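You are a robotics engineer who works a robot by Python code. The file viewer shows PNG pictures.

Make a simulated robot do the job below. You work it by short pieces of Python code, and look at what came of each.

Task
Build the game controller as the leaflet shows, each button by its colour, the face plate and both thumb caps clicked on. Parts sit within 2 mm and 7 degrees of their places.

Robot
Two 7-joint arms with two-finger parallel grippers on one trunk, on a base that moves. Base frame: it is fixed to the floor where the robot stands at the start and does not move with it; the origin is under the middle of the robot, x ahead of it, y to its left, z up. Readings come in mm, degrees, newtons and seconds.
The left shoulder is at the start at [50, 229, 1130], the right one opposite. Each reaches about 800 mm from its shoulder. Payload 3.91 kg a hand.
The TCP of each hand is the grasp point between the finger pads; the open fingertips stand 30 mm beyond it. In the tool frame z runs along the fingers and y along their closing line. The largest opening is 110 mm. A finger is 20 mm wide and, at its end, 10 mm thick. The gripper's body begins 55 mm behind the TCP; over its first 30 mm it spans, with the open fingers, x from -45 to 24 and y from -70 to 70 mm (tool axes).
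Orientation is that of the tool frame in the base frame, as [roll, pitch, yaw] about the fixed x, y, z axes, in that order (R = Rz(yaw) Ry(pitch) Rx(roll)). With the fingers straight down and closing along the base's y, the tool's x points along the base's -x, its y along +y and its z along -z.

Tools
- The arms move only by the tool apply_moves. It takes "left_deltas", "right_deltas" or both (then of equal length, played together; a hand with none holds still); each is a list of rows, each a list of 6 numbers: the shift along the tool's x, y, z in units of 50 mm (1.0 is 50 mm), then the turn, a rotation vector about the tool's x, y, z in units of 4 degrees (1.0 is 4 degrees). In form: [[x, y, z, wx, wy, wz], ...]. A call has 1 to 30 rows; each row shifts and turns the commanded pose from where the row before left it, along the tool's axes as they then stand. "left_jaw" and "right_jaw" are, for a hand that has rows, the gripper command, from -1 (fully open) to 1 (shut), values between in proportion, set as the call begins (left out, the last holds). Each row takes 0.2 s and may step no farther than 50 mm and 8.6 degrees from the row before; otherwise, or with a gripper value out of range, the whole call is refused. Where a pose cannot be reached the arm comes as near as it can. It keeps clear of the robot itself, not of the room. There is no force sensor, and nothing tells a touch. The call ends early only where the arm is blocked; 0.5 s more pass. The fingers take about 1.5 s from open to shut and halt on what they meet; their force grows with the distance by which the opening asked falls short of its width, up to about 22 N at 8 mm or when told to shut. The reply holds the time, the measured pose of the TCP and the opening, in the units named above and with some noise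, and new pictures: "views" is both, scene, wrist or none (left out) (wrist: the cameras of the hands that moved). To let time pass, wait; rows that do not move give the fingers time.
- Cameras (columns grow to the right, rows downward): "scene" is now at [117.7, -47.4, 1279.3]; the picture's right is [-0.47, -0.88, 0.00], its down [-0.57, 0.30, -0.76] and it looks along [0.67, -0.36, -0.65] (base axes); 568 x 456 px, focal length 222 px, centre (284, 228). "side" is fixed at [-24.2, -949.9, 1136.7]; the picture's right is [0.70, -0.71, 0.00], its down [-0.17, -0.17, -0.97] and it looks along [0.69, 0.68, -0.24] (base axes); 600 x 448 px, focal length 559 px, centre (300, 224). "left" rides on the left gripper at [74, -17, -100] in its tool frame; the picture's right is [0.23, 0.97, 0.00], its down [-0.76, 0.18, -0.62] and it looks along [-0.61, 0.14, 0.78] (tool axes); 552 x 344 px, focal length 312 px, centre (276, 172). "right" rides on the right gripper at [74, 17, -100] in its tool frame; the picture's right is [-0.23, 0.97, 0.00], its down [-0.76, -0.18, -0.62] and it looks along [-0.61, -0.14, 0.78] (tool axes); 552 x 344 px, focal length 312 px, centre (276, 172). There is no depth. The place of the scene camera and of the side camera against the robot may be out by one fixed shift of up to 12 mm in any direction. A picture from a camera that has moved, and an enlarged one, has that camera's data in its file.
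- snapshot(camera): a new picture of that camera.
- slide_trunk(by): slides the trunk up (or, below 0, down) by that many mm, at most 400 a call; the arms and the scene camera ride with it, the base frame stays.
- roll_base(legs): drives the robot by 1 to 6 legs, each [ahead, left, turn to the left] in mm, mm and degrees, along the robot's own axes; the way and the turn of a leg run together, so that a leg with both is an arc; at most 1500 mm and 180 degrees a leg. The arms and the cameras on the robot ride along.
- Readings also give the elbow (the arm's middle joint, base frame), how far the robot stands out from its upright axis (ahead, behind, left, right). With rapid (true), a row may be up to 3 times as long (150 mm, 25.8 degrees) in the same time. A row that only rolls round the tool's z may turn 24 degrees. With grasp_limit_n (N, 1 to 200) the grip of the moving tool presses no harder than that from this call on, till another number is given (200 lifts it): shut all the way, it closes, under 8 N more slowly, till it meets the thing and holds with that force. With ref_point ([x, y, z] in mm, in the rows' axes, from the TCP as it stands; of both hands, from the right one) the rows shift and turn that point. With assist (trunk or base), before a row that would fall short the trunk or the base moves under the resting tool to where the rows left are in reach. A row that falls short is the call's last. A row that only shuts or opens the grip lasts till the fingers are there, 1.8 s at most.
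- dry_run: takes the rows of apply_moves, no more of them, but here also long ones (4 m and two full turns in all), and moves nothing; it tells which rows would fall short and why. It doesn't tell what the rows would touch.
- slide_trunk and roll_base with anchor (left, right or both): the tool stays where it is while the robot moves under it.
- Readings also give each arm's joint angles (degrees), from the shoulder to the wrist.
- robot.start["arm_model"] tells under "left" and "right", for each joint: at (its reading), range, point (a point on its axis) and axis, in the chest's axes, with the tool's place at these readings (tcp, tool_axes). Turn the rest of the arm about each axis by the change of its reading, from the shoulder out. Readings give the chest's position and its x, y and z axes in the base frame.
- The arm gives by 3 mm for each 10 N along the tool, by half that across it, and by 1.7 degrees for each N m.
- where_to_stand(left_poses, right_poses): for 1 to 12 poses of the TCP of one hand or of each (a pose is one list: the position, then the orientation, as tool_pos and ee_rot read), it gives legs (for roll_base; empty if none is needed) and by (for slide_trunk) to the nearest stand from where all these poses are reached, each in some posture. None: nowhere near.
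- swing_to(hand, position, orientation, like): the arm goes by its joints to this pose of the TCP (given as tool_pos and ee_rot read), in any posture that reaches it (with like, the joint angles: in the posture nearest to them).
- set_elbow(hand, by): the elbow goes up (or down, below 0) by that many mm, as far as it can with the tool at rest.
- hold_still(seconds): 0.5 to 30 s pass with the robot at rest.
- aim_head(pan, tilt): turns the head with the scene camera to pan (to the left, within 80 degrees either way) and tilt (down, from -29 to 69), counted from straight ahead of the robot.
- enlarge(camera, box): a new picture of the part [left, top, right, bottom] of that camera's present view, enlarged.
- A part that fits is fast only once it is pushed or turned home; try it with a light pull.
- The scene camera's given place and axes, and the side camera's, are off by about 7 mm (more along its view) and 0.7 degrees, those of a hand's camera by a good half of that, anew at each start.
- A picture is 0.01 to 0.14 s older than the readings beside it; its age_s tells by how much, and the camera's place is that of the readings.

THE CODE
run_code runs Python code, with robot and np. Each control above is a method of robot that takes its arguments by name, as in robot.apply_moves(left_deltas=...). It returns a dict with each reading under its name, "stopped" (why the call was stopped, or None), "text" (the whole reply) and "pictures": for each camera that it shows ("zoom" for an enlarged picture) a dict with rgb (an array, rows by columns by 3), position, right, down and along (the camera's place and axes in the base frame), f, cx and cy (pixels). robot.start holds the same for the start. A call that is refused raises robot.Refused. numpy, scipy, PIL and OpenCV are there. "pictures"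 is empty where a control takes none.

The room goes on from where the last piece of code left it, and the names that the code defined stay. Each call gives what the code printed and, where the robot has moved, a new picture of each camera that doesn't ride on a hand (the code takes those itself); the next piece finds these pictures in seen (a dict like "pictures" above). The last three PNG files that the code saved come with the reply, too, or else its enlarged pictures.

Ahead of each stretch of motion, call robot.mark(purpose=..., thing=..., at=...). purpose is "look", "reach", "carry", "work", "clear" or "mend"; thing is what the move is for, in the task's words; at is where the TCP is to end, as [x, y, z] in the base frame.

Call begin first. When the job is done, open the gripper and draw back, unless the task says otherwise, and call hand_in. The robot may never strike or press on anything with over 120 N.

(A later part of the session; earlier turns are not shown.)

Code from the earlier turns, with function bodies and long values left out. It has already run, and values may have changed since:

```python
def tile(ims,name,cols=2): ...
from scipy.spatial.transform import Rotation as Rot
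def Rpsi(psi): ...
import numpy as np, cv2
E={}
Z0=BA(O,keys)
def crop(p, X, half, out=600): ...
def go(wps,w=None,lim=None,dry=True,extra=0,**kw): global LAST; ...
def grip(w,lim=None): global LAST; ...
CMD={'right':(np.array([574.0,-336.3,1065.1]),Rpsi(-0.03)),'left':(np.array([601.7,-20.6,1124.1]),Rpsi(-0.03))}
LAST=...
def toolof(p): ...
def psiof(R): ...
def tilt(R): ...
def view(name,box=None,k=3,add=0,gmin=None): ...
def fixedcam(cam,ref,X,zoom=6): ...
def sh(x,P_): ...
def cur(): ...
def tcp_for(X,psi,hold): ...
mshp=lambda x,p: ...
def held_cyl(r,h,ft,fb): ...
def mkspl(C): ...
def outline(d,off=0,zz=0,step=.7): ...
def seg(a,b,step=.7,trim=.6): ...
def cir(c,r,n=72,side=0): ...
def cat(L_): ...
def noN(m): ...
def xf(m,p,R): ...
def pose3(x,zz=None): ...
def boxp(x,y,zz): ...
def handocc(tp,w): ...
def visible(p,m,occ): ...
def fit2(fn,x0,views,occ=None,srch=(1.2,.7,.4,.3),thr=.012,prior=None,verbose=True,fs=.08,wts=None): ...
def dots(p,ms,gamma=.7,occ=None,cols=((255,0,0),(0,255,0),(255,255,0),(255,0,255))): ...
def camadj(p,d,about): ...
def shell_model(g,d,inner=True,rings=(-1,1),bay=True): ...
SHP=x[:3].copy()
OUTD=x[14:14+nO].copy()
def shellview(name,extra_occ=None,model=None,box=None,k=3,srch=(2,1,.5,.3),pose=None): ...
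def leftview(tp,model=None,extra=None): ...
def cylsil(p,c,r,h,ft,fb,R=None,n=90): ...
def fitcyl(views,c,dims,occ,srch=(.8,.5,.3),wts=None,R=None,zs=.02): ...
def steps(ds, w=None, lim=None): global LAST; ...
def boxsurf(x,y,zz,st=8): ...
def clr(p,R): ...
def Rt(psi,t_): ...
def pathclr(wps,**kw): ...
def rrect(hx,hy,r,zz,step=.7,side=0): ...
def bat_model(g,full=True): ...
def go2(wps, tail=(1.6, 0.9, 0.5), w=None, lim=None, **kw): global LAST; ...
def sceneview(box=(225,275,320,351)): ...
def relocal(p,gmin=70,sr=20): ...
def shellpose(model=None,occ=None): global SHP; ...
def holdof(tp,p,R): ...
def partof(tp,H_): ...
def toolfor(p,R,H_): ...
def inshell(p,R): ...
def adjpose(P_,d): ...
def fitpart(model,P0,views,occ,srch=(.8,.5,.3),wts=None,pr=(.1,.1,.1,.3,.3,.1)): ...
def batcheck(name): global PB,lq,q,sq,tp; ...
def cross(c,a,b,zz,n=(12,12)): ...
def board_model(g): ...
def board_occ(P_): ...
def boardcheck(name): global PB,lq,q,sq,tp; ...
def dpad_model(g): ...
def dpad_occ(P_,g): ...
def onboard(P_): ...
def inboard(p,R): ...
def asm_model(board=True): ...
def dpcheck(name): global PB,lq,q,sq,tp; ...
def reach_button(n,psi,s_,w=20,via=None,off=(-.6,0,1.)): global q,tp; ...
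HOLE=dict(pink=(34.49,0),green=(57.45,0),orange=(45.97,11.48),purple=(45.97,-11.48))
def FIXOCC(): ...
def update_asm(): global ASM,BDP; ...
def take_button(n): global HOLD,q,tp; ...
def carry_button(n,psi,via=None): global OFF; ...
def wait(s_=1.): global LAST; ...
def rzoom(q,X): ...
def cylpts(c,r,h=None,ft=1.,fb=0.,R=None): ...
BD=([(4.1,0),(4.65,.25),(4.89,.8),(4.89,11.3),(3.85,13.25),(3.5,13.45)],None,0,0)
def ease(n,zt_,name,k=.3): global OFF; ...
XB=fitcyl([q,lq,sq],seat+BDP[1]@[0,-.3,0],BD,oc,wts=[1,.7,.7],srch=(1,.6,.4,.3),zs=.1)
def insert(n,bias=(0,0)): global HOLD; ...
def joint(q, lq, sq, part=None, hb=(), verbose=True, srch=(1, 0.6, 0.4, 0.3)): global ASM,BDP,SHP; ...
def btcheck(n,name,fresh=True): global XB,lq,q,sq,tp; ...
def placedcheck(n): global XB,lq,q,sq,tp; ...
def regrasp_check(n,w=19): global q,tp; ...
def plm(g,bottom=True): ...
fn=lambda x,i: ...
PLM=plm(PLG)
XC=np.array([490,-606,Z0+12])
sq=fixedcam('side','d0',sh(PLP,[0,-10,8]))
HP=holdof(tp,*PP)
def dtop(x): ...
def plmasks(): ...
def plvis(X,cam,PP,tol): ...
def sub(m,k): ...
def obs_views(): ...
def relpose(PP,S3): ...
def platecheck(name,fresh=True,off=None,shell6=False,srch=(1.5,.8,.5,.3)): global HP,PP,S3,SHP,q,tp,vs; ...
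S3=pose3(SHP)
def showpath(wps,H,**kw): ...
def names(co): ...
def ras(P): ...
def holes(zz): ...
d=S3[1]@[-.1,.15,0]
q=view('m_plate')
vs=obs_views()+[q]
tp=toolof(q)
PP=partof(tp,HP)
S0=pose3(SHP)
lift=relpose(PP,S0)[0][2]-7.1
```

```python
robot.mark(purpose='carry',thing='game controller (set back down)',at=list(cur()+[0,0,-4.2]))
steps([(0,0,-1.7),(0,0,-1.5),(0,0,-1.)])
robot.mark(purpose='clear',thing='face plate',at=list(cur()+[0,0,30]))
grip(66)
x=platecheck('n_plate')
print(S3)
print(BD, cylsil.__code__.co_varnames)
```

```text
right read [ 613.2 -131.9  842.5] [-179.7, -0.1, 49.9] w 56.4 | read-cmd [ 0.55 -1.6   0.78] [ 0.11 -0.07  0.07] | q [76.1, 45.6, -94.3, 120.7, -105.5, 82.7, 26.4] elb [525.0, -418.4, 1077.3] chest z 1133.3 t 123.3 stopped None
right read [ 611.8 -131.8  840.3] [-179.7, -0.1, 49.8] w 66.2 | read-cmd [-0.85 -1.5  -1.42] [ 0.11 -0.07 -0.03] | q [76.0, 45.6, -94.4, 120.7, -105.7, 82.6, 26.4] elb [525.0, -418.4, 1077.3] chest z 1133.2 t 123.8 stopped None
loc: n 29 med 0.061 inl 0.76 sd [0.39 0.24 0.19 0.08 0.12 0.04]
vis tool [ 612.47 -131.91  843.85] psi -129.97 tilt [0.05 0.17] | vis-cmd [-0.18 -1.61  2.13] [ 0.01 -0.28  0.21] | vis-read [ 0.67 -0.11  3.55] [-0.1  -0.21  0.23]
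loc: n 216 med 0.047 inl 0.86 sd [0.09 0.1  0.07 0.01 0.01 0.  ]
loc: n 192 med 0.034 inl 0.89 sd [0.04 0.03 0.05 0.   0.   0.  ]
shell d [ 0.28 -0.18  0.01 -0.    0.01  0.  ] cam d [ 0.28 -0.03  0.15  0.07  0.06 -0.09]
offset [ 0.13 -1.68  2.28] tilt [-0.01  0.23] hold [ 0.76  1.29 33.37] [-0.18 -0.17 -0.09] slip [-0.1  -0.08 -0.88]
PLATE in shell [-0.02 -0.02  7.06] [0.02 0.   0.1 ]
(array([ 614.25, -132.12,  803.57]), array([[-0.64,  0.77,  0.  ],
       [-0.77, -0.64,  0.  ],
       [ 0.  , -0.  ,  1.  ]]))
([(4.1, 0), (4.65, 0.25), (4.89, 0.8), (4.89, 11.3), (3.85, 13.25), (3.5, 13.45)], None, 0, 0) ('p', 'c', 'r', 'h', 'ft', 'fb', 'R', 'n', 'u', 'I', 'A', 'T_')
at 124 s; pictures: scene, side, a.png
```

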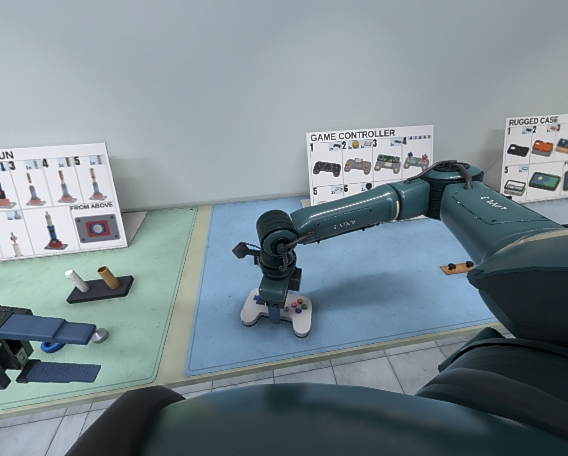

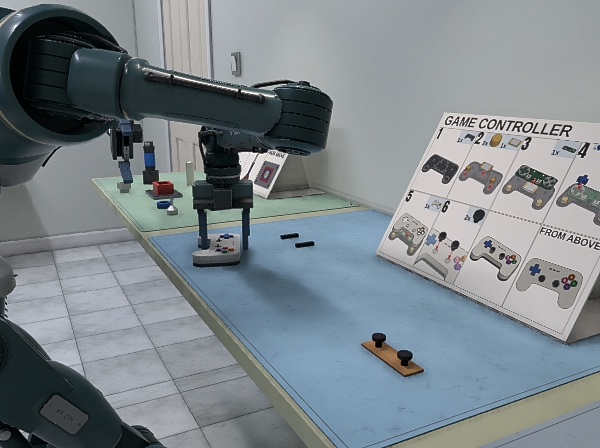

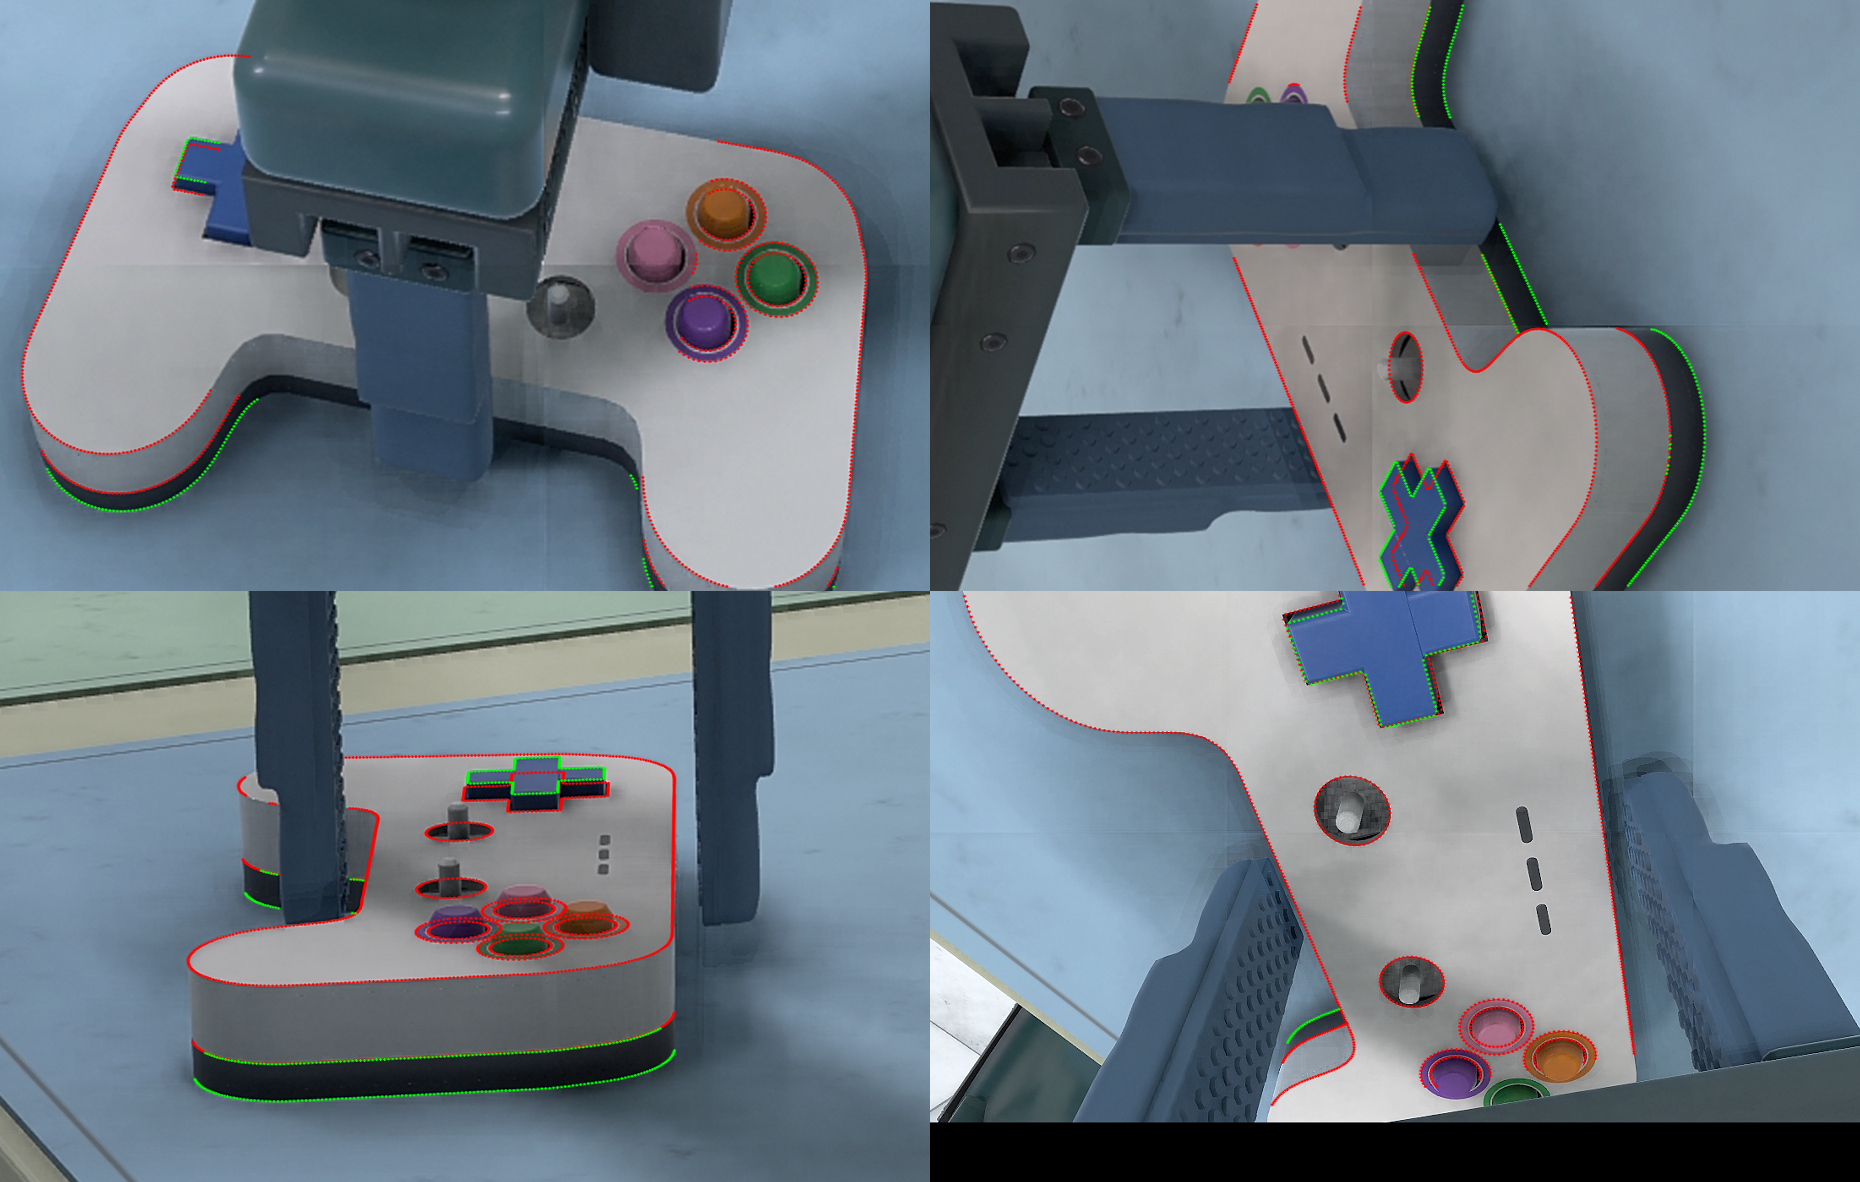

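```python
SHP=np.array([S3[0][0],S3[0][1],SHP[2]+x[17]]);print(SHP)
PLS=PP;VSN=list(vs);ocN=handocc(tp,66)
def plw(X):return PLS[0]+PLS[1]@np.array(X,float)
def stickm(v,c,g):
    r,h,fr,fh=g
    m=cylsil(v,c,[(r,0),(r,h-fh),(r-fr,h)],None,0,0,n=60);return m
# sticks: base point at the plate's top plane
sg=np.array([2.,6.,.7,.8])
def fn(x,i):
    v=VSN[i];L_=[]
    for k,s in enumerate((-1,1)):
        c=plw([s*18.97+x[2*k],-13.89+x[2*k+1],14.38-2.5]);g_=x[4:8].copy();g_[1]+=2.5
        L_.append(stickm(v,c,g_))
    return v,cat(L_)
occ=ocN+[cylpts(plw([s*18.97,-13.89,11.4]),2.6,2.2,0,0) for s in(-1,1)]
x=fit2(fn,np.r_[-.45,-.1,-.45,-.1,sg],VSN,occ=occ,srch=(.6,.4,.25),prior=lambda x:np.r_[(x[6:8]-[.7,.8])*.3,(x[:2]-x[2:4])*.3])
STK=x.copy()
tile([dots(crop(v,plw([s*19,-13.9,17]),(8,7),460),[fn(x,i)[1]],.7,occ) for s in(-1,1) for i,v in enumerate(VSN)],'a.png',4)
cv=[E[n] for n in['s0','l2','r22','r2','r0']]+[fixedcam('side','d0',XC)]
def capm(v,c,g):
    rs,hs,rh,hh,ft,fb=g
    return cat([cylsil(v,c,[(rs,0),(rs,hs)],None,0,0,n=60),cylsil(v,c+[0,0,hs],[(rh-fb,0),(rh,fb),(rh,hh-ft),(rh-ft,hh)],None,0,0,n=90)])
CG=np.array([4.2,10,9,6,.9,.3]);CP=[np.array([497.5,-581.5,Z0+3]),np.array([480.5,-630.5,Z0+3])]
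tile([dots(crop(v,XC,(45,32),620),[capm(v,c,CG) for c in CP],.6) for v in cv],'b.png',3)
```

```text
[ 614.25 -132.12  -40.07]
fit2 [-0.43 -0.12 -0.46 -0.2   2.01  5.62  0.95  0.92] sd [0.03 0.02 0.05 0.03 0.02 0.12 0.21 0.14] [(0, 0, 0), (52, 0.064, 0.87), (81, 0.149, 0.51), (102, 0.021, 0.99)]
at 124 s; pictures: a.png, b.png
```

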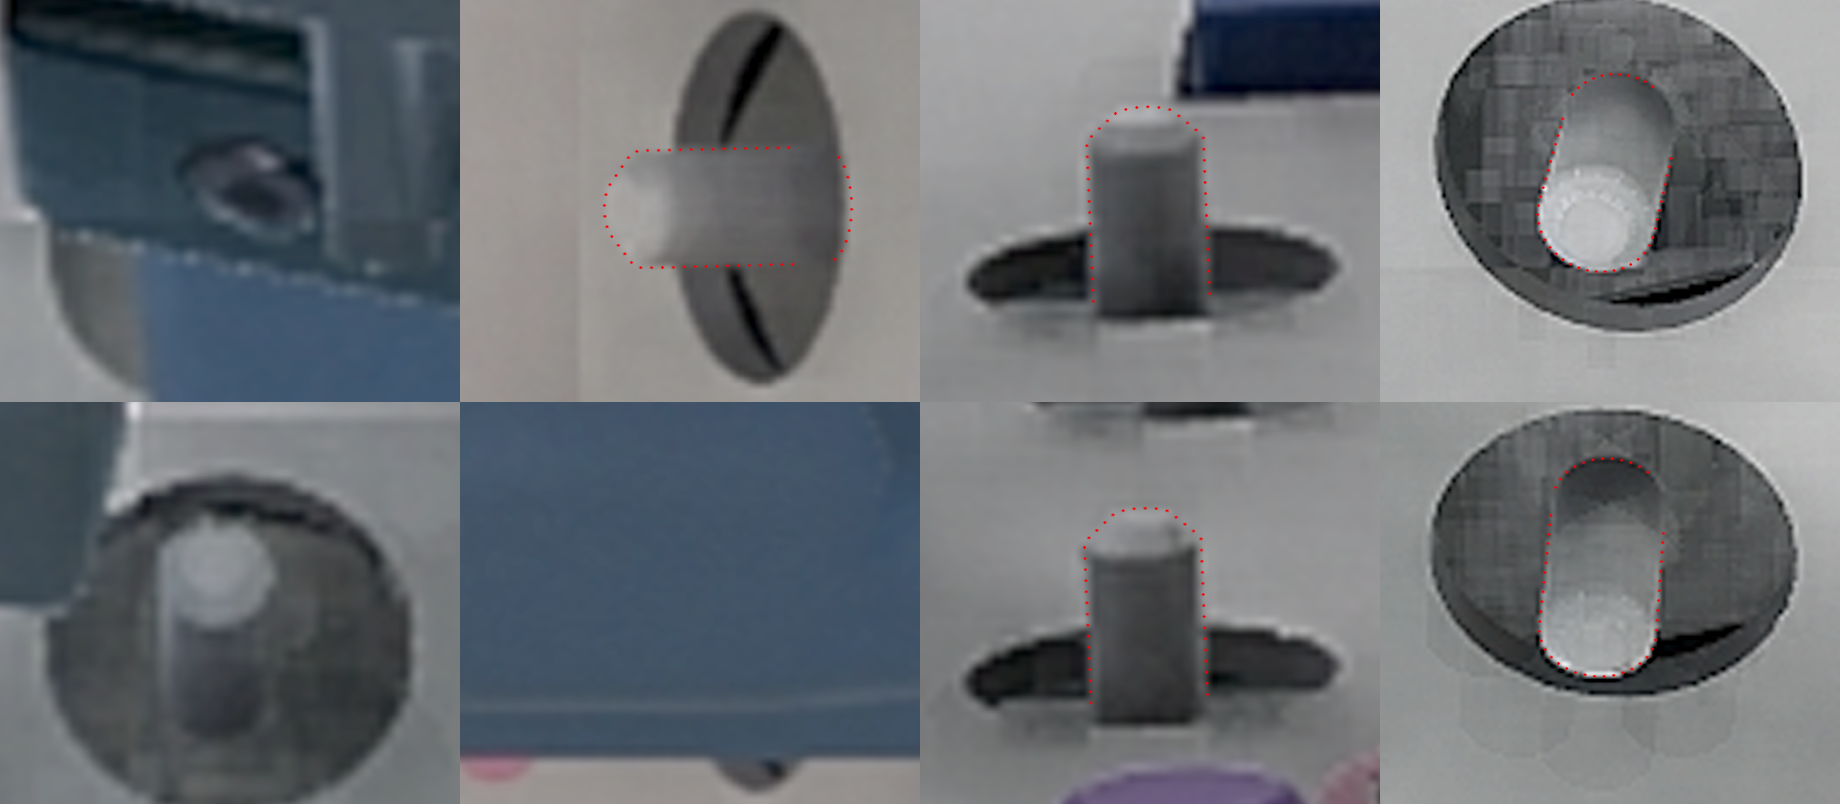

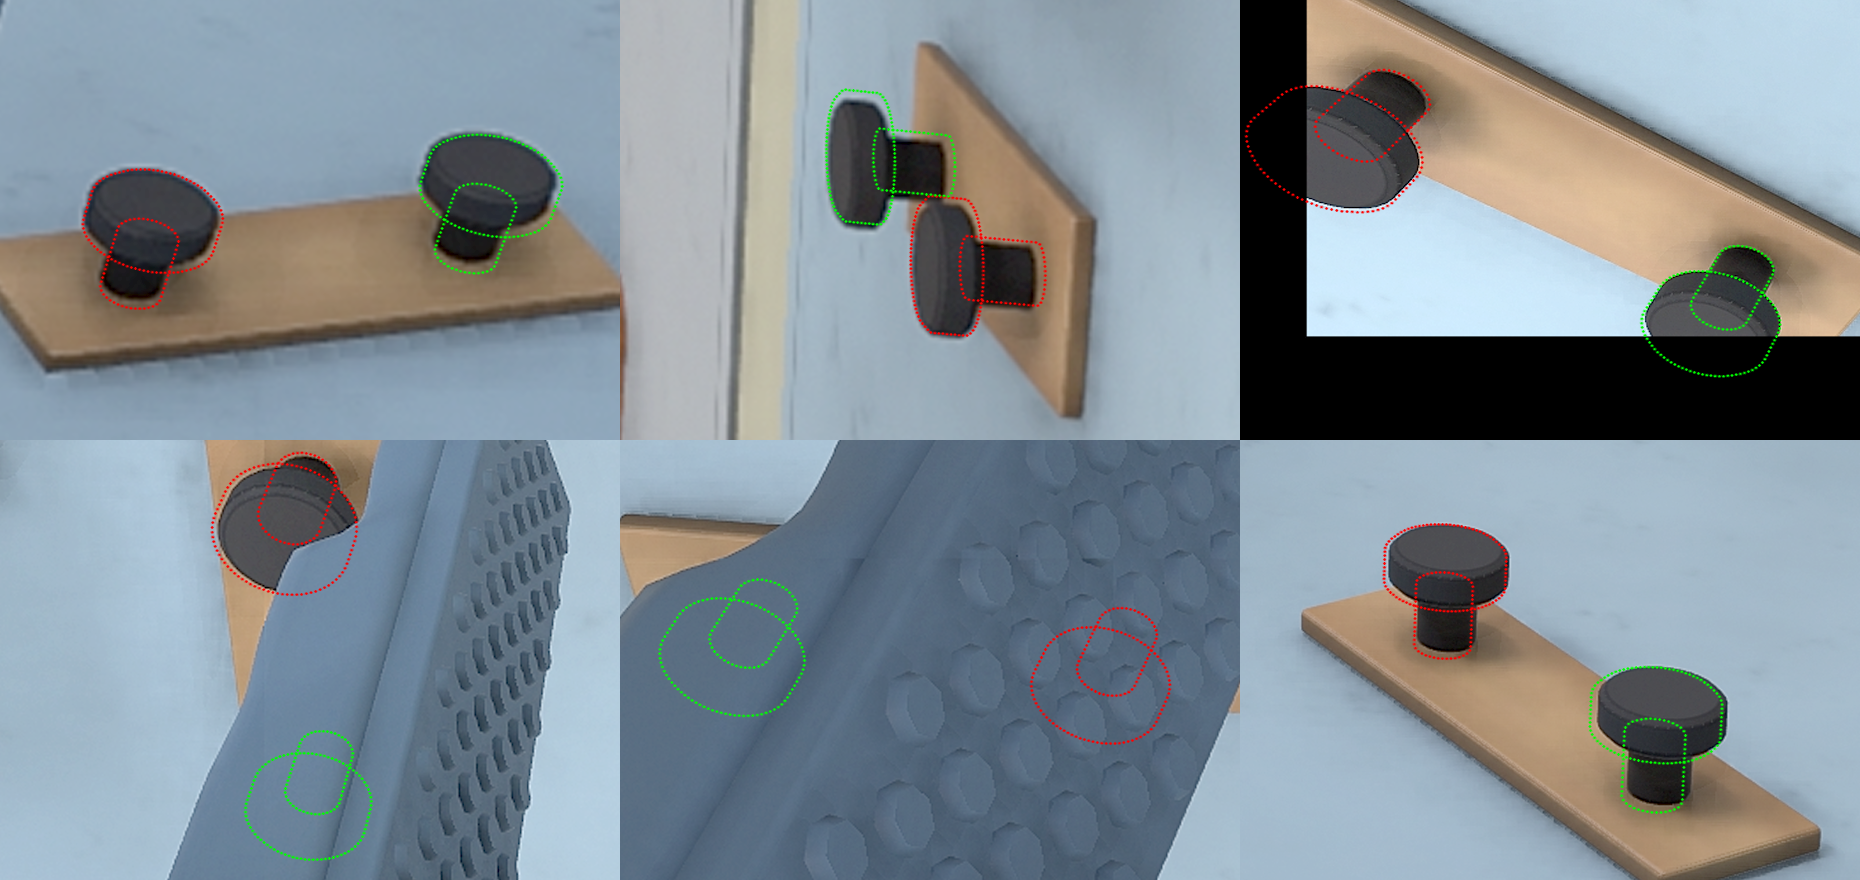

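```python
cv4=[cv[0],cv[1],cv[2],cv[5]]
def capocc(c,g):return [cylpts(c+[0,0,g[1]+.3],g[2]-.5,g[3]-.8,0,0),cylpts(c+[0,0,.3],g[0]-.35,g[1],0,0)]
x=np.r_[497.6,-581.7,481,-631,4.,4.,9.5,8.7,5.6,.9,.3]
for sr in((1.2,.7),(.5,.3,.25)):
    cs=lambda x:[np.array([x[0],x[1],Z0+x[4]]),np.array([x[2],x[3],Z0+x[4]])]
    occ=sum([capocc(c,x[5:]) for c in cs(x)],[])
    x=fit2(lambda x,i:(cv4[i],cat([capm(cv4[i],c,x[5:]) for c in cs(x)])),x,cv4,occ=occ,srch=sr,wts=[.6,.6,1,1],prior=lambda x:(x[9:]-[.9,.3])*.5)
CP=cs(x);CG=x[5:];print(CP,CG)
tile([dots(crop(v,c+[0,0,8],(15,13),460),[capm(v,c,CG)],.5,occ) for c in CP for v in cv4],'b.png',4)
```

```text
fit2 [ 498.09 -581.7   481.49 -630.87    4.1     4.34    9.5     8.88    5.24    0.88    0.38] sd [0.02 0.02 0.02 0.02 0.03 0.02 0.06 0.02] [(233, 0.096, 0.64), (254, 0.122, 0.6), (157, 0.053, 0.83), (246, 0.046, 0.89)]
fit2 [ 498.09 -581.7   481.51 -630.86    4.12    4.35    9.36    8.88    5.37    0.91    0.52] sd [0.02 0.02 0.02 0.02 0.03 0.02 0.07 0.02] [(240, 0.095, 0.67), (260, 0.117, 0.6), (157, 0.044, 0.91), (249, 0.041, 0.95)]
[array([ 498.09, -581.7 ,  807.68]), array([ 481.51, -630.86,  807.68])] [4.35 9.36 8.88 5.37 0.91 0.52]
at 124 s; pictures: b.png
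```

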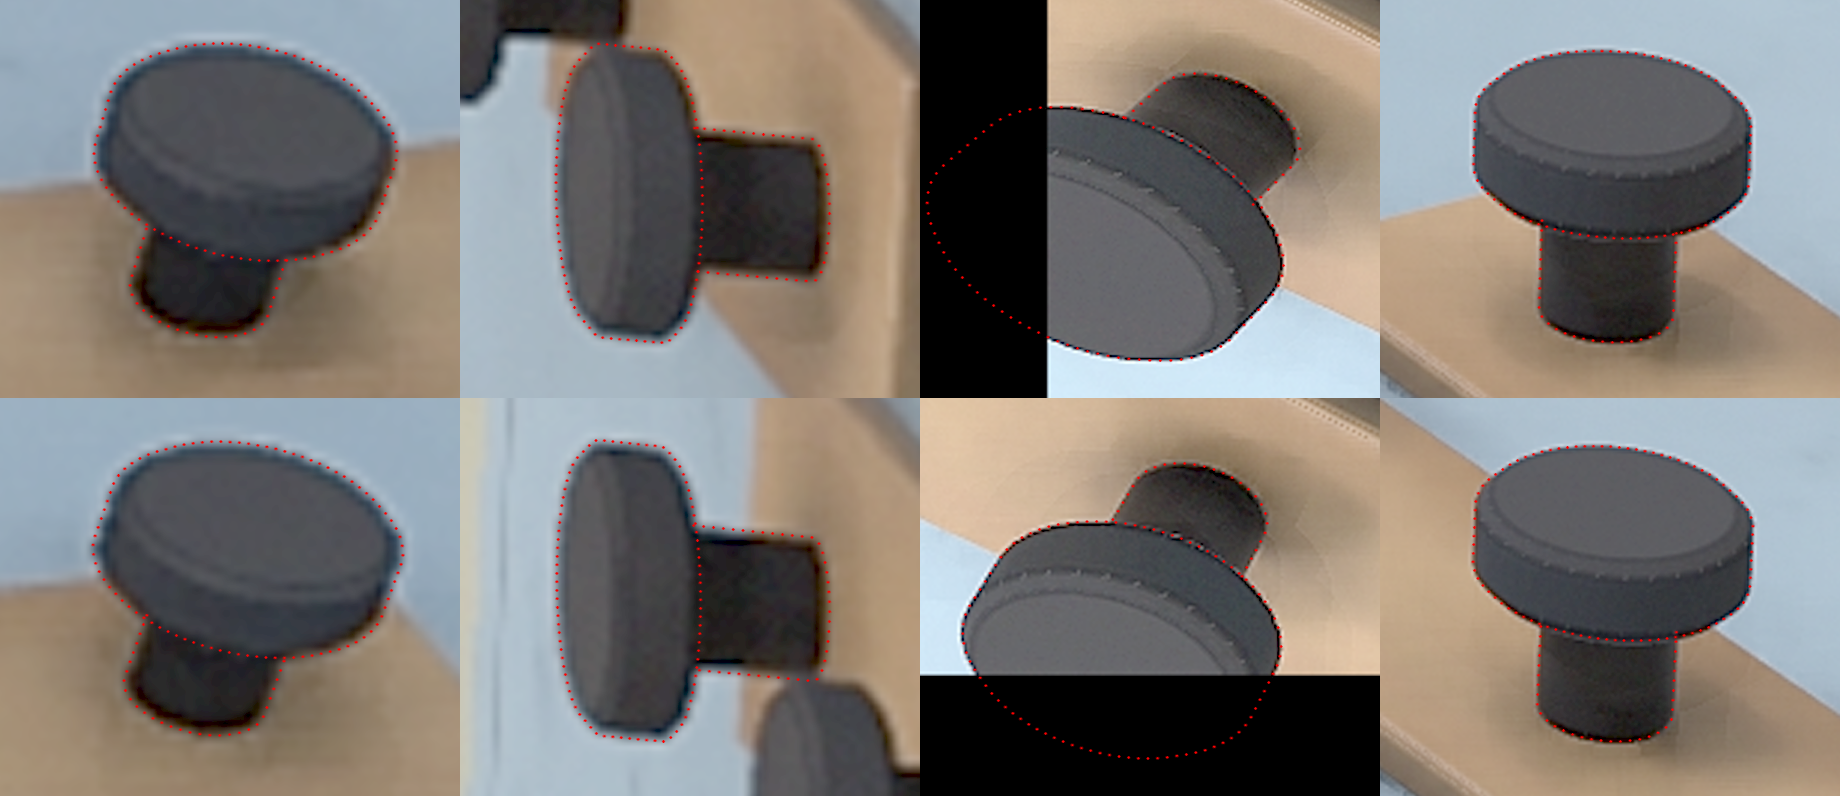

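```python
PSI=psiof(CMD['right'][1]);print(PSI,tilt(CMD['right'][1]))
def capfit(views,c,occ,zs=1.,srch=(1.,.6,.4,.3),wts=None,tiltw=None):
    # position (and tilt) of one cap; c = middle of the stem's foot
    def mk(v,x):
        R=Rot.from_rotvec(np.radians([x[3],x[4],0])).as_matrix();piv=c+x[:3]+[0,0,12];b=piv-R@[0,0,12];rs,hs,rh,hh,ft,fb=CG
        return cat([cylsil(v,b,[(rs,0),(rs,hs)],None,0,0,R=R,n=60),cylsil(v,b+R@[0,0,hs],[(rh-fb,0),(rh,fb),(rh,hh-ft),(rh-ft,hh)],None,0,0,R=R,n=90)])
    x=fit2(lambda x,i:(views[i],mk(views[i],x)),np.zeros(5),views,occ=occ+capocc(c,CG),srch=srch,wts=wts,prior=lambda x:np.r_[x[:2]*.05,x[2]*.05/zs,x[3:]*(tiltw or 30)])
    return x,mk
def cap_pickcheck(k,name):
    global q,tp,sq
    w=LAST['right_gripper_width'];q=view(name);tp=toolof(q);sq=fixedcam('side','d0',CP[k]+[0,0,8]);oc=handocc(tp,w)
    x,mk=capfit([q,sq],CP[k],oc,tiltw=.5);c=CP[k]+x[:3];o=tp[1].T@(c-tp[0]);print('moved',x,'in tool',o)
    tile([dots(crop(p,c+[0,0,8],(30,22),800),[mk(p,x)],.6,oc+capocc(c,CG)) for p in(q,sq)],'b.png');return o,x
def reach_cap(k,sx,off,w=None,lift=45):
    g=CP[k]+[0,0,36.8]-Rpsi(PSI)@[sx,0,0]-np.array(off)
    wps=[(cur()+[0,0,lift],None),(g+[0,0,45],PSI),(g,PSI)];pc=pathclr(wps,blend=25);print(pc);assert min(c for c,_ in pc)>15
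    robot.mark(purpose='reach',thing='thumb cap',at=list(g))
    go(wps,w=w,blend=25,acc=11)
    return cap_pickcheck(k,'p_cap%d'%k)
o,x=reach_cap(0,1.,(-.7,-.8,2.),lift=50)
```

```text
-130.174384775501 [-0.23  0.16]
[(236, 16), (245, 37), (246, 58), (230, 58), (216, 57), (211, 57), (207, 56), (204, 56), (201, 56), (198, 55), (195, 55), (191, 54), (188, 54), (176, 33), (167, 14), (164, 9)]
17 rows right read [ 497.2 -582.   842.8] [179.9, 0.1, 49.5] w 66.2 | read-cmd [-0.95 -0.34  0.32] [-0.14 -0.01 -0.33] | q [78.5, 107.7, -100.0, 97.4, -89.3, 68.7, -60.3] elb [226.6, -507.1, 1141.3] chest z 1128.8 t 127.7 stopped None
loc: n 49 med 0.065 inl 0.82 sd [0.22 0.3  0.17 0.1  0.08 0.02]
vis tool [ 497.66 -582.08  844.34] psi -130.43 tilt [ 0.1  -0.26] | vis-cmd [-0.49 -0.42  1.86] [-0.26 -0.1  -0.26] | vis-read [ 0.46 -0.08  1.54] [-0.12 -0.08  0.07]
fit2 [ 0.01  0.01 -0.02  0.07 -0.2 ] sd [0.03 0.02 0.02 0.18 0.17] [(101, 0.085, 0.96), (123, 0.037, 0.97)]
moved [ 0.01  0.01 -0.02  0.07 -0.2 ] in tool [ 0.68 -0.08 36.68]
at 128 s; pictures: scene, side, b.png
```

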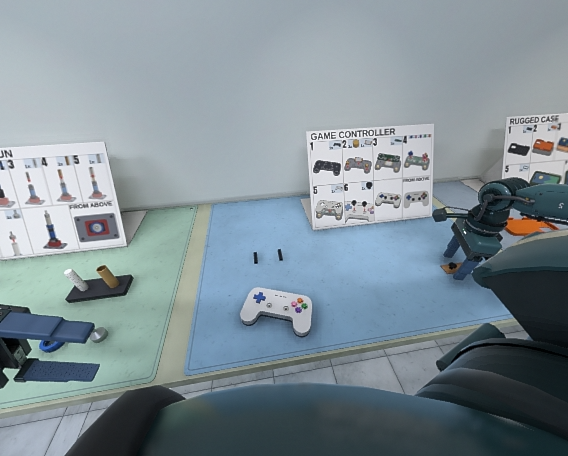

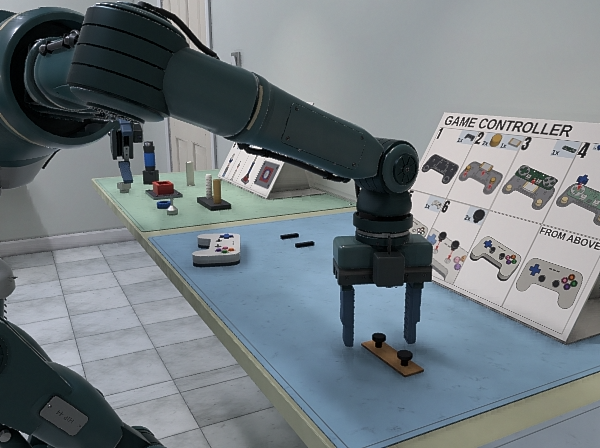

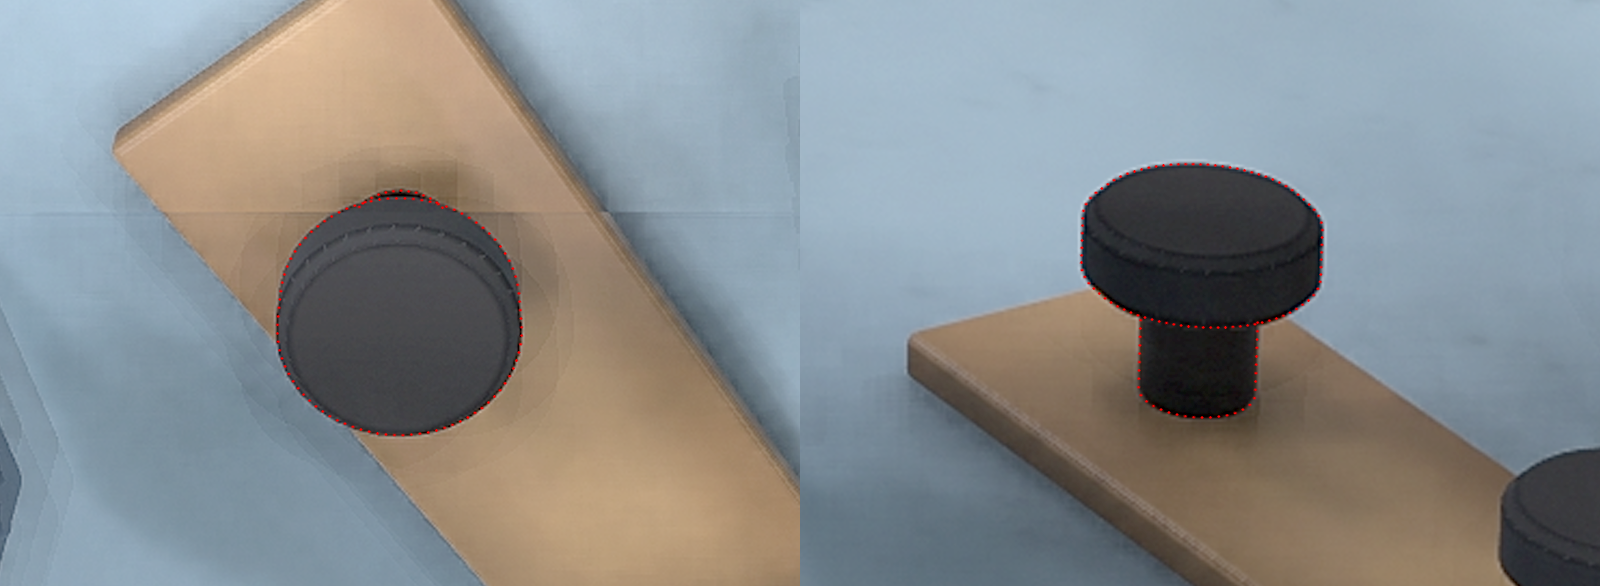

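```python
grip(0,lim=22);o,x=cap_pickcheck(0,'g_cap0');HOLD=o.copy()
def ctlmodel(v,PL_,extra=()):
    m=cat([PLM,xf(outline(OUTD,0,0),np.array([0,0,-7.05]),np.eye(3))]);mw=xf(m,*PL_)
    k=plvis(mw[0],v['position'],PL_,.35)
    return sub(m,k)
def ctlocc(PL_):
    f=lambda P:np.asarray(P)@PL_[1].T+PL_[0]
    oc=[f(cylpts(np.array([HOLE[n][0]-.6,HOLE[n][1],14.]),4.9,4.2,0,0)) for n in HOLE]
    oc+=[f(boxp((-46.2-a,-46.2+a),(-b,b),(14,17.8))) for a,b in((13.3,4.4),(4.4,13.3))]
    oc+=[f(cylpts(np.array([s*18.97-.45,-14.05,12]),1.7,7.6,0,0)) for s in(-1,1)]
    return oc+[f(P) for P in CAPOCC]
CAPOCC=[]
print(boxp((0,1),(0,2),(0,3)).shape)
def ctlpose():
    global PLS,vs
    vs=obs_views();ms=[ctlmodel(v,PLS) for v in vs];P0=PLS
    x=fit2(lambda x,i:(vs[i],xf(ms[i],*adjpose(P0,x))),np.zeros(6),vs,occ=ctlocc(P0),srch=(1,.5,.3),wts=[1,1,.8],prior=lambda x:x*.05)
    PLS=adjpose(P0,x);print(PLS[0]-[0,0,Z0],relpose(PLS,pose3(SHP)));return ms
ms=ctlpose()
tile([dots(crop(v,sh(SHP,[0,-12,16]),(88,56),930),[xf(ms[i],*PLS)]+[stickm(v,plw([s*18.97-.45,-14.05,14.38]),STK[4:]) for s in(-1,1)],.8,ctlocc(PLS)) for i,v in enumerate(vs)],'a.png',2)
```

```text
right read [ 497.  -582.1  842.6] [179.9, 0.1, 49.5] w 16.9 | read-cmd [-1.15 -0.44  0.12] [-0.14 -0.01 -0.33] | q [78.5, 107.7, -100.0, 97.4, -89.3, 68.7, -60.3] elb [226.6, -507.1, 1141.3] chest z 1128.8 t 128.6 stopped None
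loc: n 47 med 0.051 inl 0.85 sd [0.13 0.2  0.11 0.07 0.05 0.02]
vis tool [ 497.52 -582.26  844.14] psi -130.48 tilt [ 0.12 -0.21] | vis-cmd [-0.62 -0.59  1.66] [-0.21 -0.12 -0.3 ] | vis-read [ 0.52 -0.16  1.54] [-0.07 -0.11  0.02]
fit2 [-0.12  0.1   0.05  0.03 -0.08] sd [0.03 0.03 0.02 0.19 0.2 ] [(65, 0.071, 0.94), (85, 0.053, 0.89)]
moved [-0.12  0.1   0.05  0.03 -0.08] in tool [ 0.84 -0.23 36.41]
(8, 3)
loc: n 265 med 0.047 inl 0.87 sd [0.08 0.09 0.07 0.01 0.01 0.  ]
loc: n 260 med 0.035 inl 0.88 sd [0.04 0.03 0.05 0.   0.   0.  ]
fit2 [-0.01  0.03  0.02  0.01 -0.   -0.01] sd [0.01 0.01 0.01 0.01 0.01 0.01] [(1629, 0.042, 0.93), (1634, 0.031, 1.0), (1429, 0.041, 0.93)]
[ 614.24 -132.05    7.09] (array([-0.04, -0.05,  7.09]), array([0.01, 0.01, 0.09]))
at 129 s; pictures: scene, side, b.png, a.png
```

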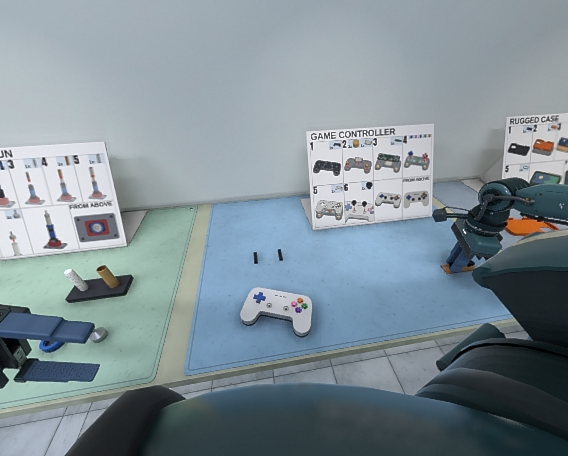

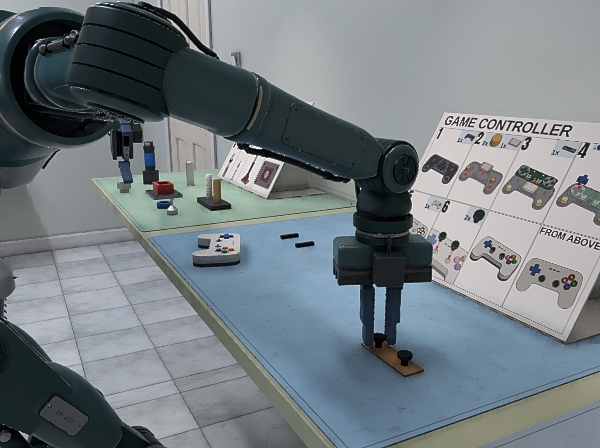

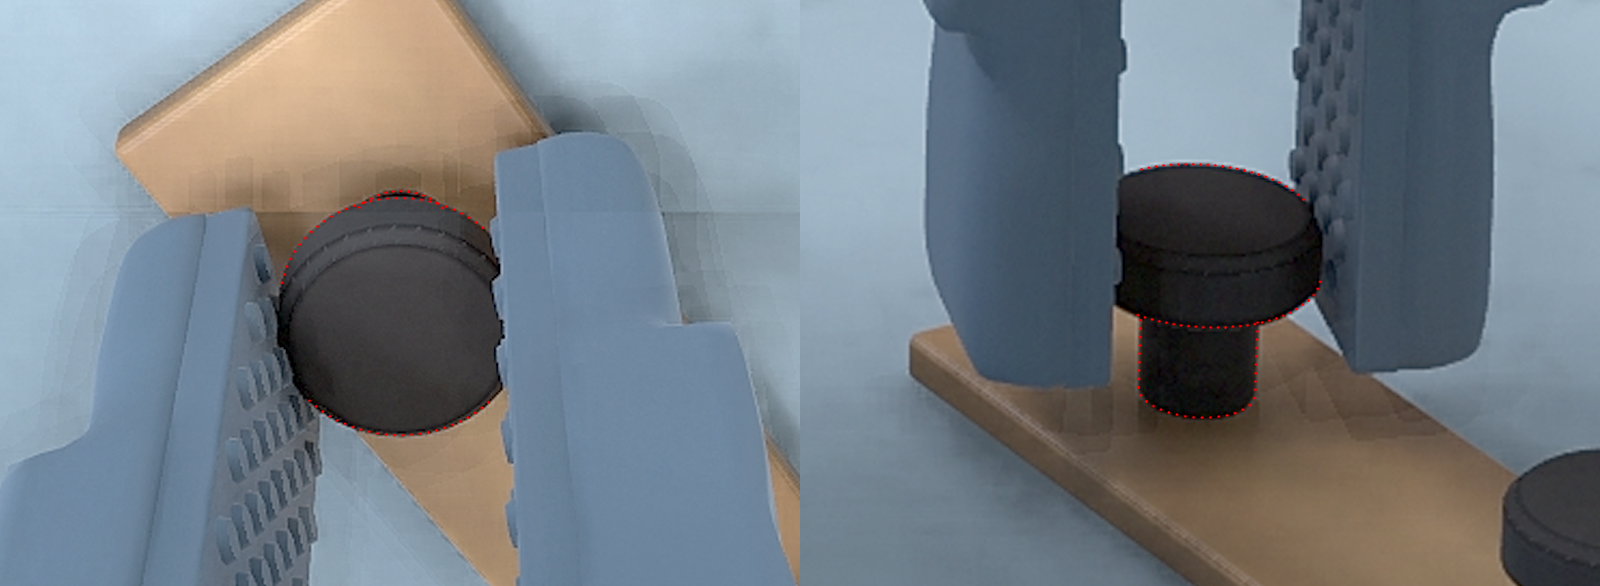

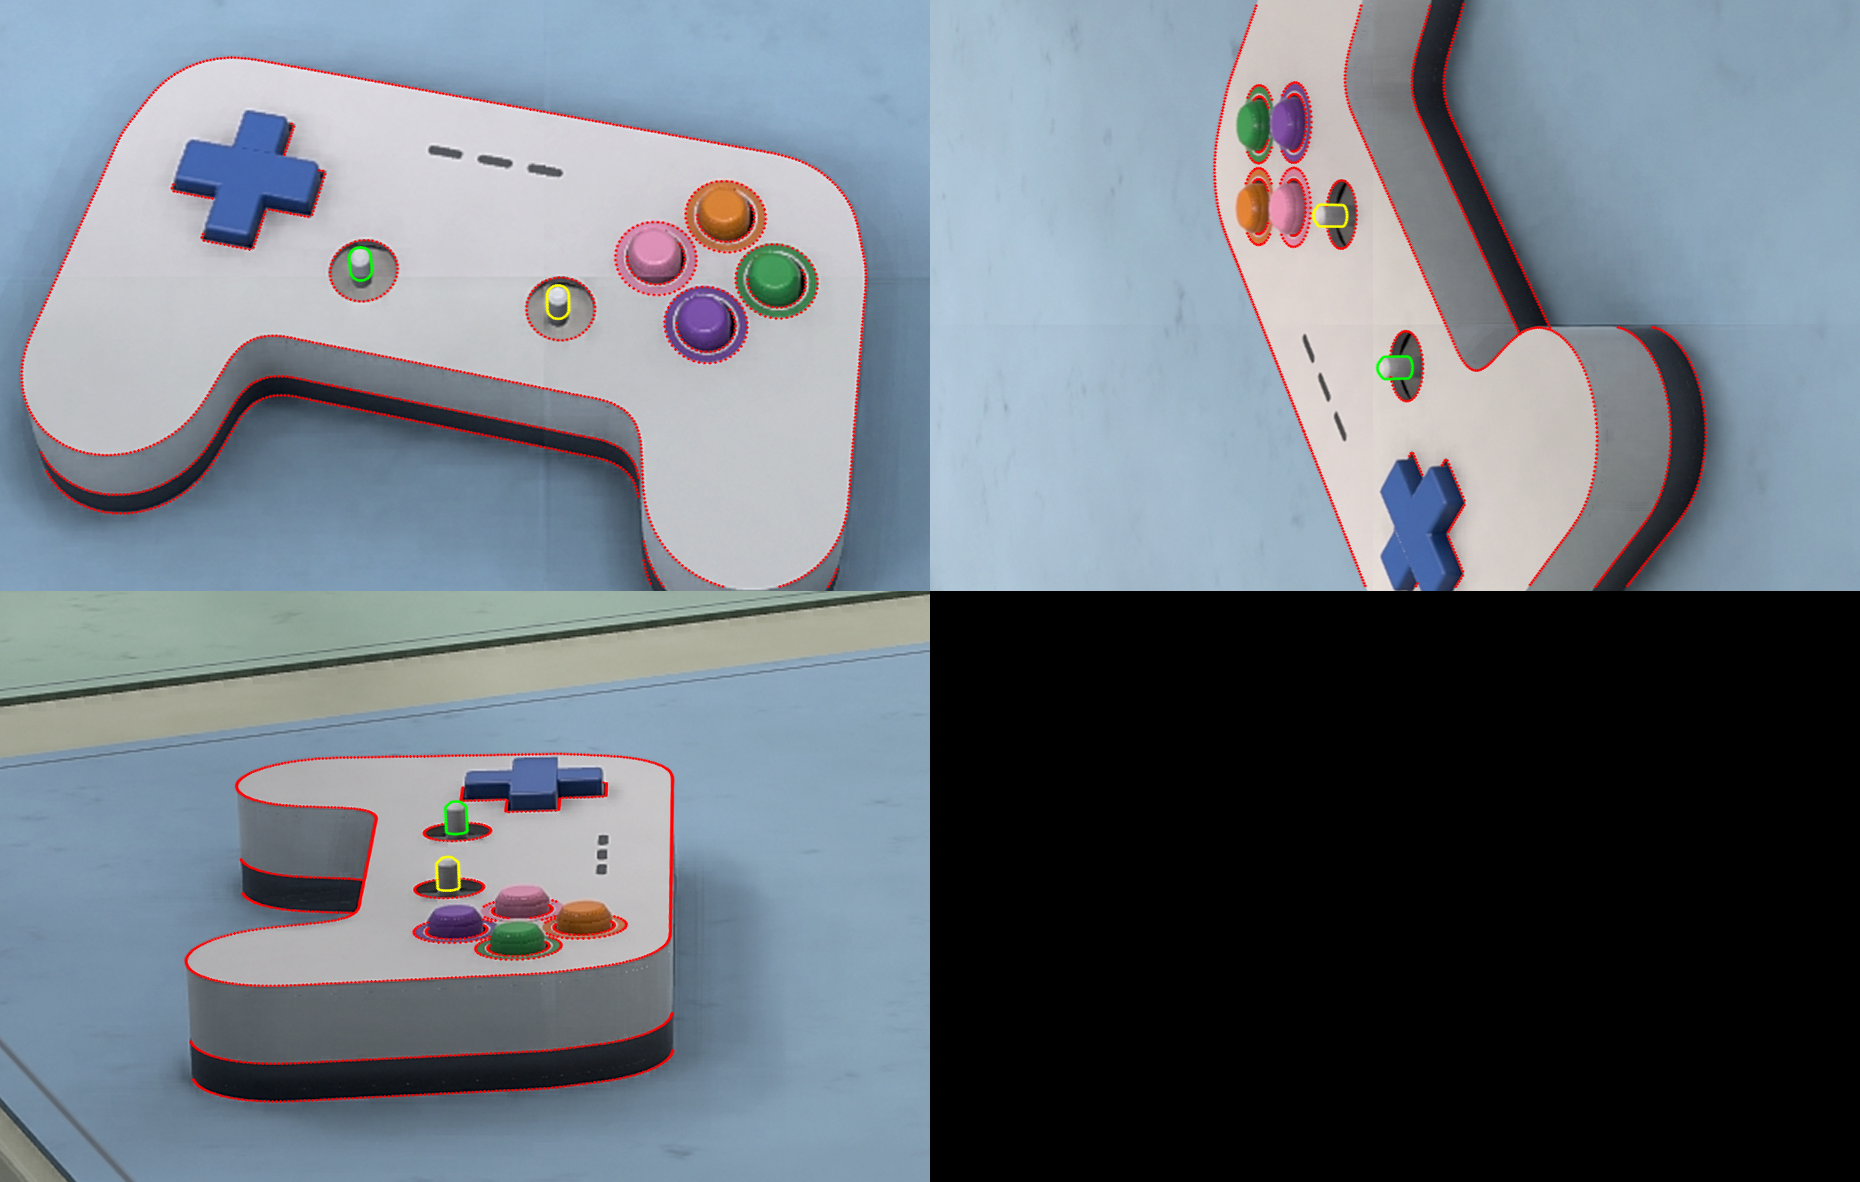

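```python
OM=np.array([-.1,-1.65,2.1]);STP={-1:np.array([-18.97-.44,-14.03]),1:np.array([18.97-.45,-14.07])};CT=np.zeros(2)
def capmk(v,b,t):
    R=Rot.from_rotvec(np.radians([t[0],t[1],0])).as_matrix();rs,hs,rh,hh,ft,fb=CG
    return cat([cylsil(v,b,[(rs,0),(rs,hs)],None,0,0,R=R,n=60),cylsil(v,b+R@[0,0,hs],[(rh-fb,0),(rh,fb),(rh,hh-ft),(rh-ft,hh)],None,0,0,R=R,n=90)])
def capcheck(s,name,fresh=True,c0=None,free=False,srch=(1.2,.7,.4,.3)):
    global q,tp,vs,PLS,XB,CT
    w=LAST['right_gripper_width']
    if fresh:
        q=view(name);vs=obs_views()+[q]
    for it in range(2):
        q0=vs[3];tp0=toolof(q0);ab=tp0[0]+[0,0,-30];P0=PLS
        if it==0:XB=tp0[0]+tp0[1]@HOLD if c0 is None else np.array(c0)
        c=XB.copy();oc=handocc(tp0,w)+ctlocc(P0)+capocc(c,CG)
        ms=[ctlmodel(v,P0) for v in vs];cms=[]
        keep=[plvis(capmk(v,c,CT)[0],v['position'],P0,-.3) for v in vs]
        cR=CMD['right'][1];r0=np.degrees(Rot.from_matrix(tp0[1]@cR.T).as_rotvec());t0=CT.copy()
        def fn(x,i):
            v=camadj(q0,x[:6],ab) if i==3 else vs[i]
            t=t0+x[15:17];b=c+x[12:15]-np.cross(np.radians([x[15],x[16],0]),[0,0,12])
            return v,cat([xf(ms[i],*adjpose(P0,x[6:12])),sub(capmk(vs[i],b,t),keep[i])])
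        x=fit2(fn,np.zeros(17),vs,occ=oc,srch=srch if it==0 else(.4,.3),wts=[.8,1,1,1],verbose=False,prior=lambda x:np.r_[x[:3]*.1,(x[3:6]+r0)*.5,x[6:12]*.1,x[12:15]*.05,(t0+x[15:17])*.2])
        q=fn(x,3)[0];vs[3]=q;tp=toolof(q);PLS=adjpose(P0,x[6:12]);XB=c+x[12:15]-np.cross(np.radians([x[15],x[16],0]),[0,0,12]);CT=t0+x[15:17]
    o=PLS[1].T@(XB-plw([*STP[s],20.]));h=tp[1].T@(XB-tp[0])
    print('controller',*relpose(PLS,pose3(SHP)));print('offset',tp[0]-cur(),'tilt',tilt(tp[1]),'hold',h,'slip',h-HOLD,'tips',tp[0][2]-30-Z0)
    print('CAP foot from stick top',o,'cap tilt (plate axes)',(PLS[1].T@[*CT,0])[:2])
    st=lambda v:stickm(v,plw([*STP[s],14.38]),STK[4:])
    tile([dots(crop(v,plw([*STP[s],25]),(20,17),620),[sub(capmk(v,XB,CT),keep[i]),xf(ms[i],*PLS),st(v)],.6,oc) for i,v in list(enumerate(vs))[1:]]+[dots(crop(v,plw([0,-12,12]),(85,56),620),[xf(ms[i],*PLS)],.7,oc) for i,v in list(enumerate(vs))[1:]],'a.png',3)
    return o
def carry_cap(s,hover=2.4):
    gp=tcp_for(plw([*STP[s],20+hover]),PSI,HOLD)-OM
    wps=[(cur()+[0,0,62],None),(gp+[0,0,40],PSI),(gp,PSI)];pc=pathclr(wps,blend=24);print(pc);assert min(c for c,_ in pc)>15
    robot.mark(purpose='carry',thing='thumb cap',at=list(gp))
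    go2(wps,blend=24,acc=9,tail=(1.5,.6));return capcheck(s,'h_cap%d'%s)
o=carry_cap(-1)
```

```text
[(168, 17), (180, 40), (193, 70), (198, 71), (201, 72), (205, 72), (209, 72), (213, 72), (217, 73), (221, 73), (230, 73), (246, 73), (263, 74), (267, 59), (258, 39), (256, 34)]
20 rows right read [ 616.1 -109.7  868.6] [179.9, 0.1, 49.5] w 16.9 | read-cmd [ 0.41 -2.4   1.24] [-0.14 -0.01 -0.33] | q [79.6, 41.6, -92.4, 120.6, -101.5, 86.1, 30.0] elb [540.8, -400.3, 1083.6] chest z 1128.3 t 132.9 stopped None
loc: n 51 med 0.089 inl 0.68 sd [0.55 0.27 0.23 0.07 0.16 0.04]
vis tool [ 615.14 -110.13  870.37] psi -130.37 tilt [ 0.4 -0.2] | vis-cmd [-0.56 -2.83  3.01] [-0.2 -0.4 -0.2] | vis-read [-0.96 -0.43  1.77] [-0.06 -0.39  0.13]
loc: n 245 med 0.052 inl 0.85 sd [0.09 0.1  0.08 0.01 0.01 0.01]
loc: n 198 med 0.038 inl 0.87 sd [0.04 0.03 0.05 0.   0.   0.  ]
controller [-0.02 -0.04  7.09] [0.01 0.   0.08]
offset [-0.13 -2.76  3.32] tilt [ 0.3  -0.23] hold [ 0.83 -0.24 36.49] slip [-0.01 -0.01  0.08] tips 37.12109090674619
CAP foot from stick top [0.85 0.91 3.54] cap tilt (plate axes) [-0.    0.01]
at 133 s; pictures: scene, side, a.png
```

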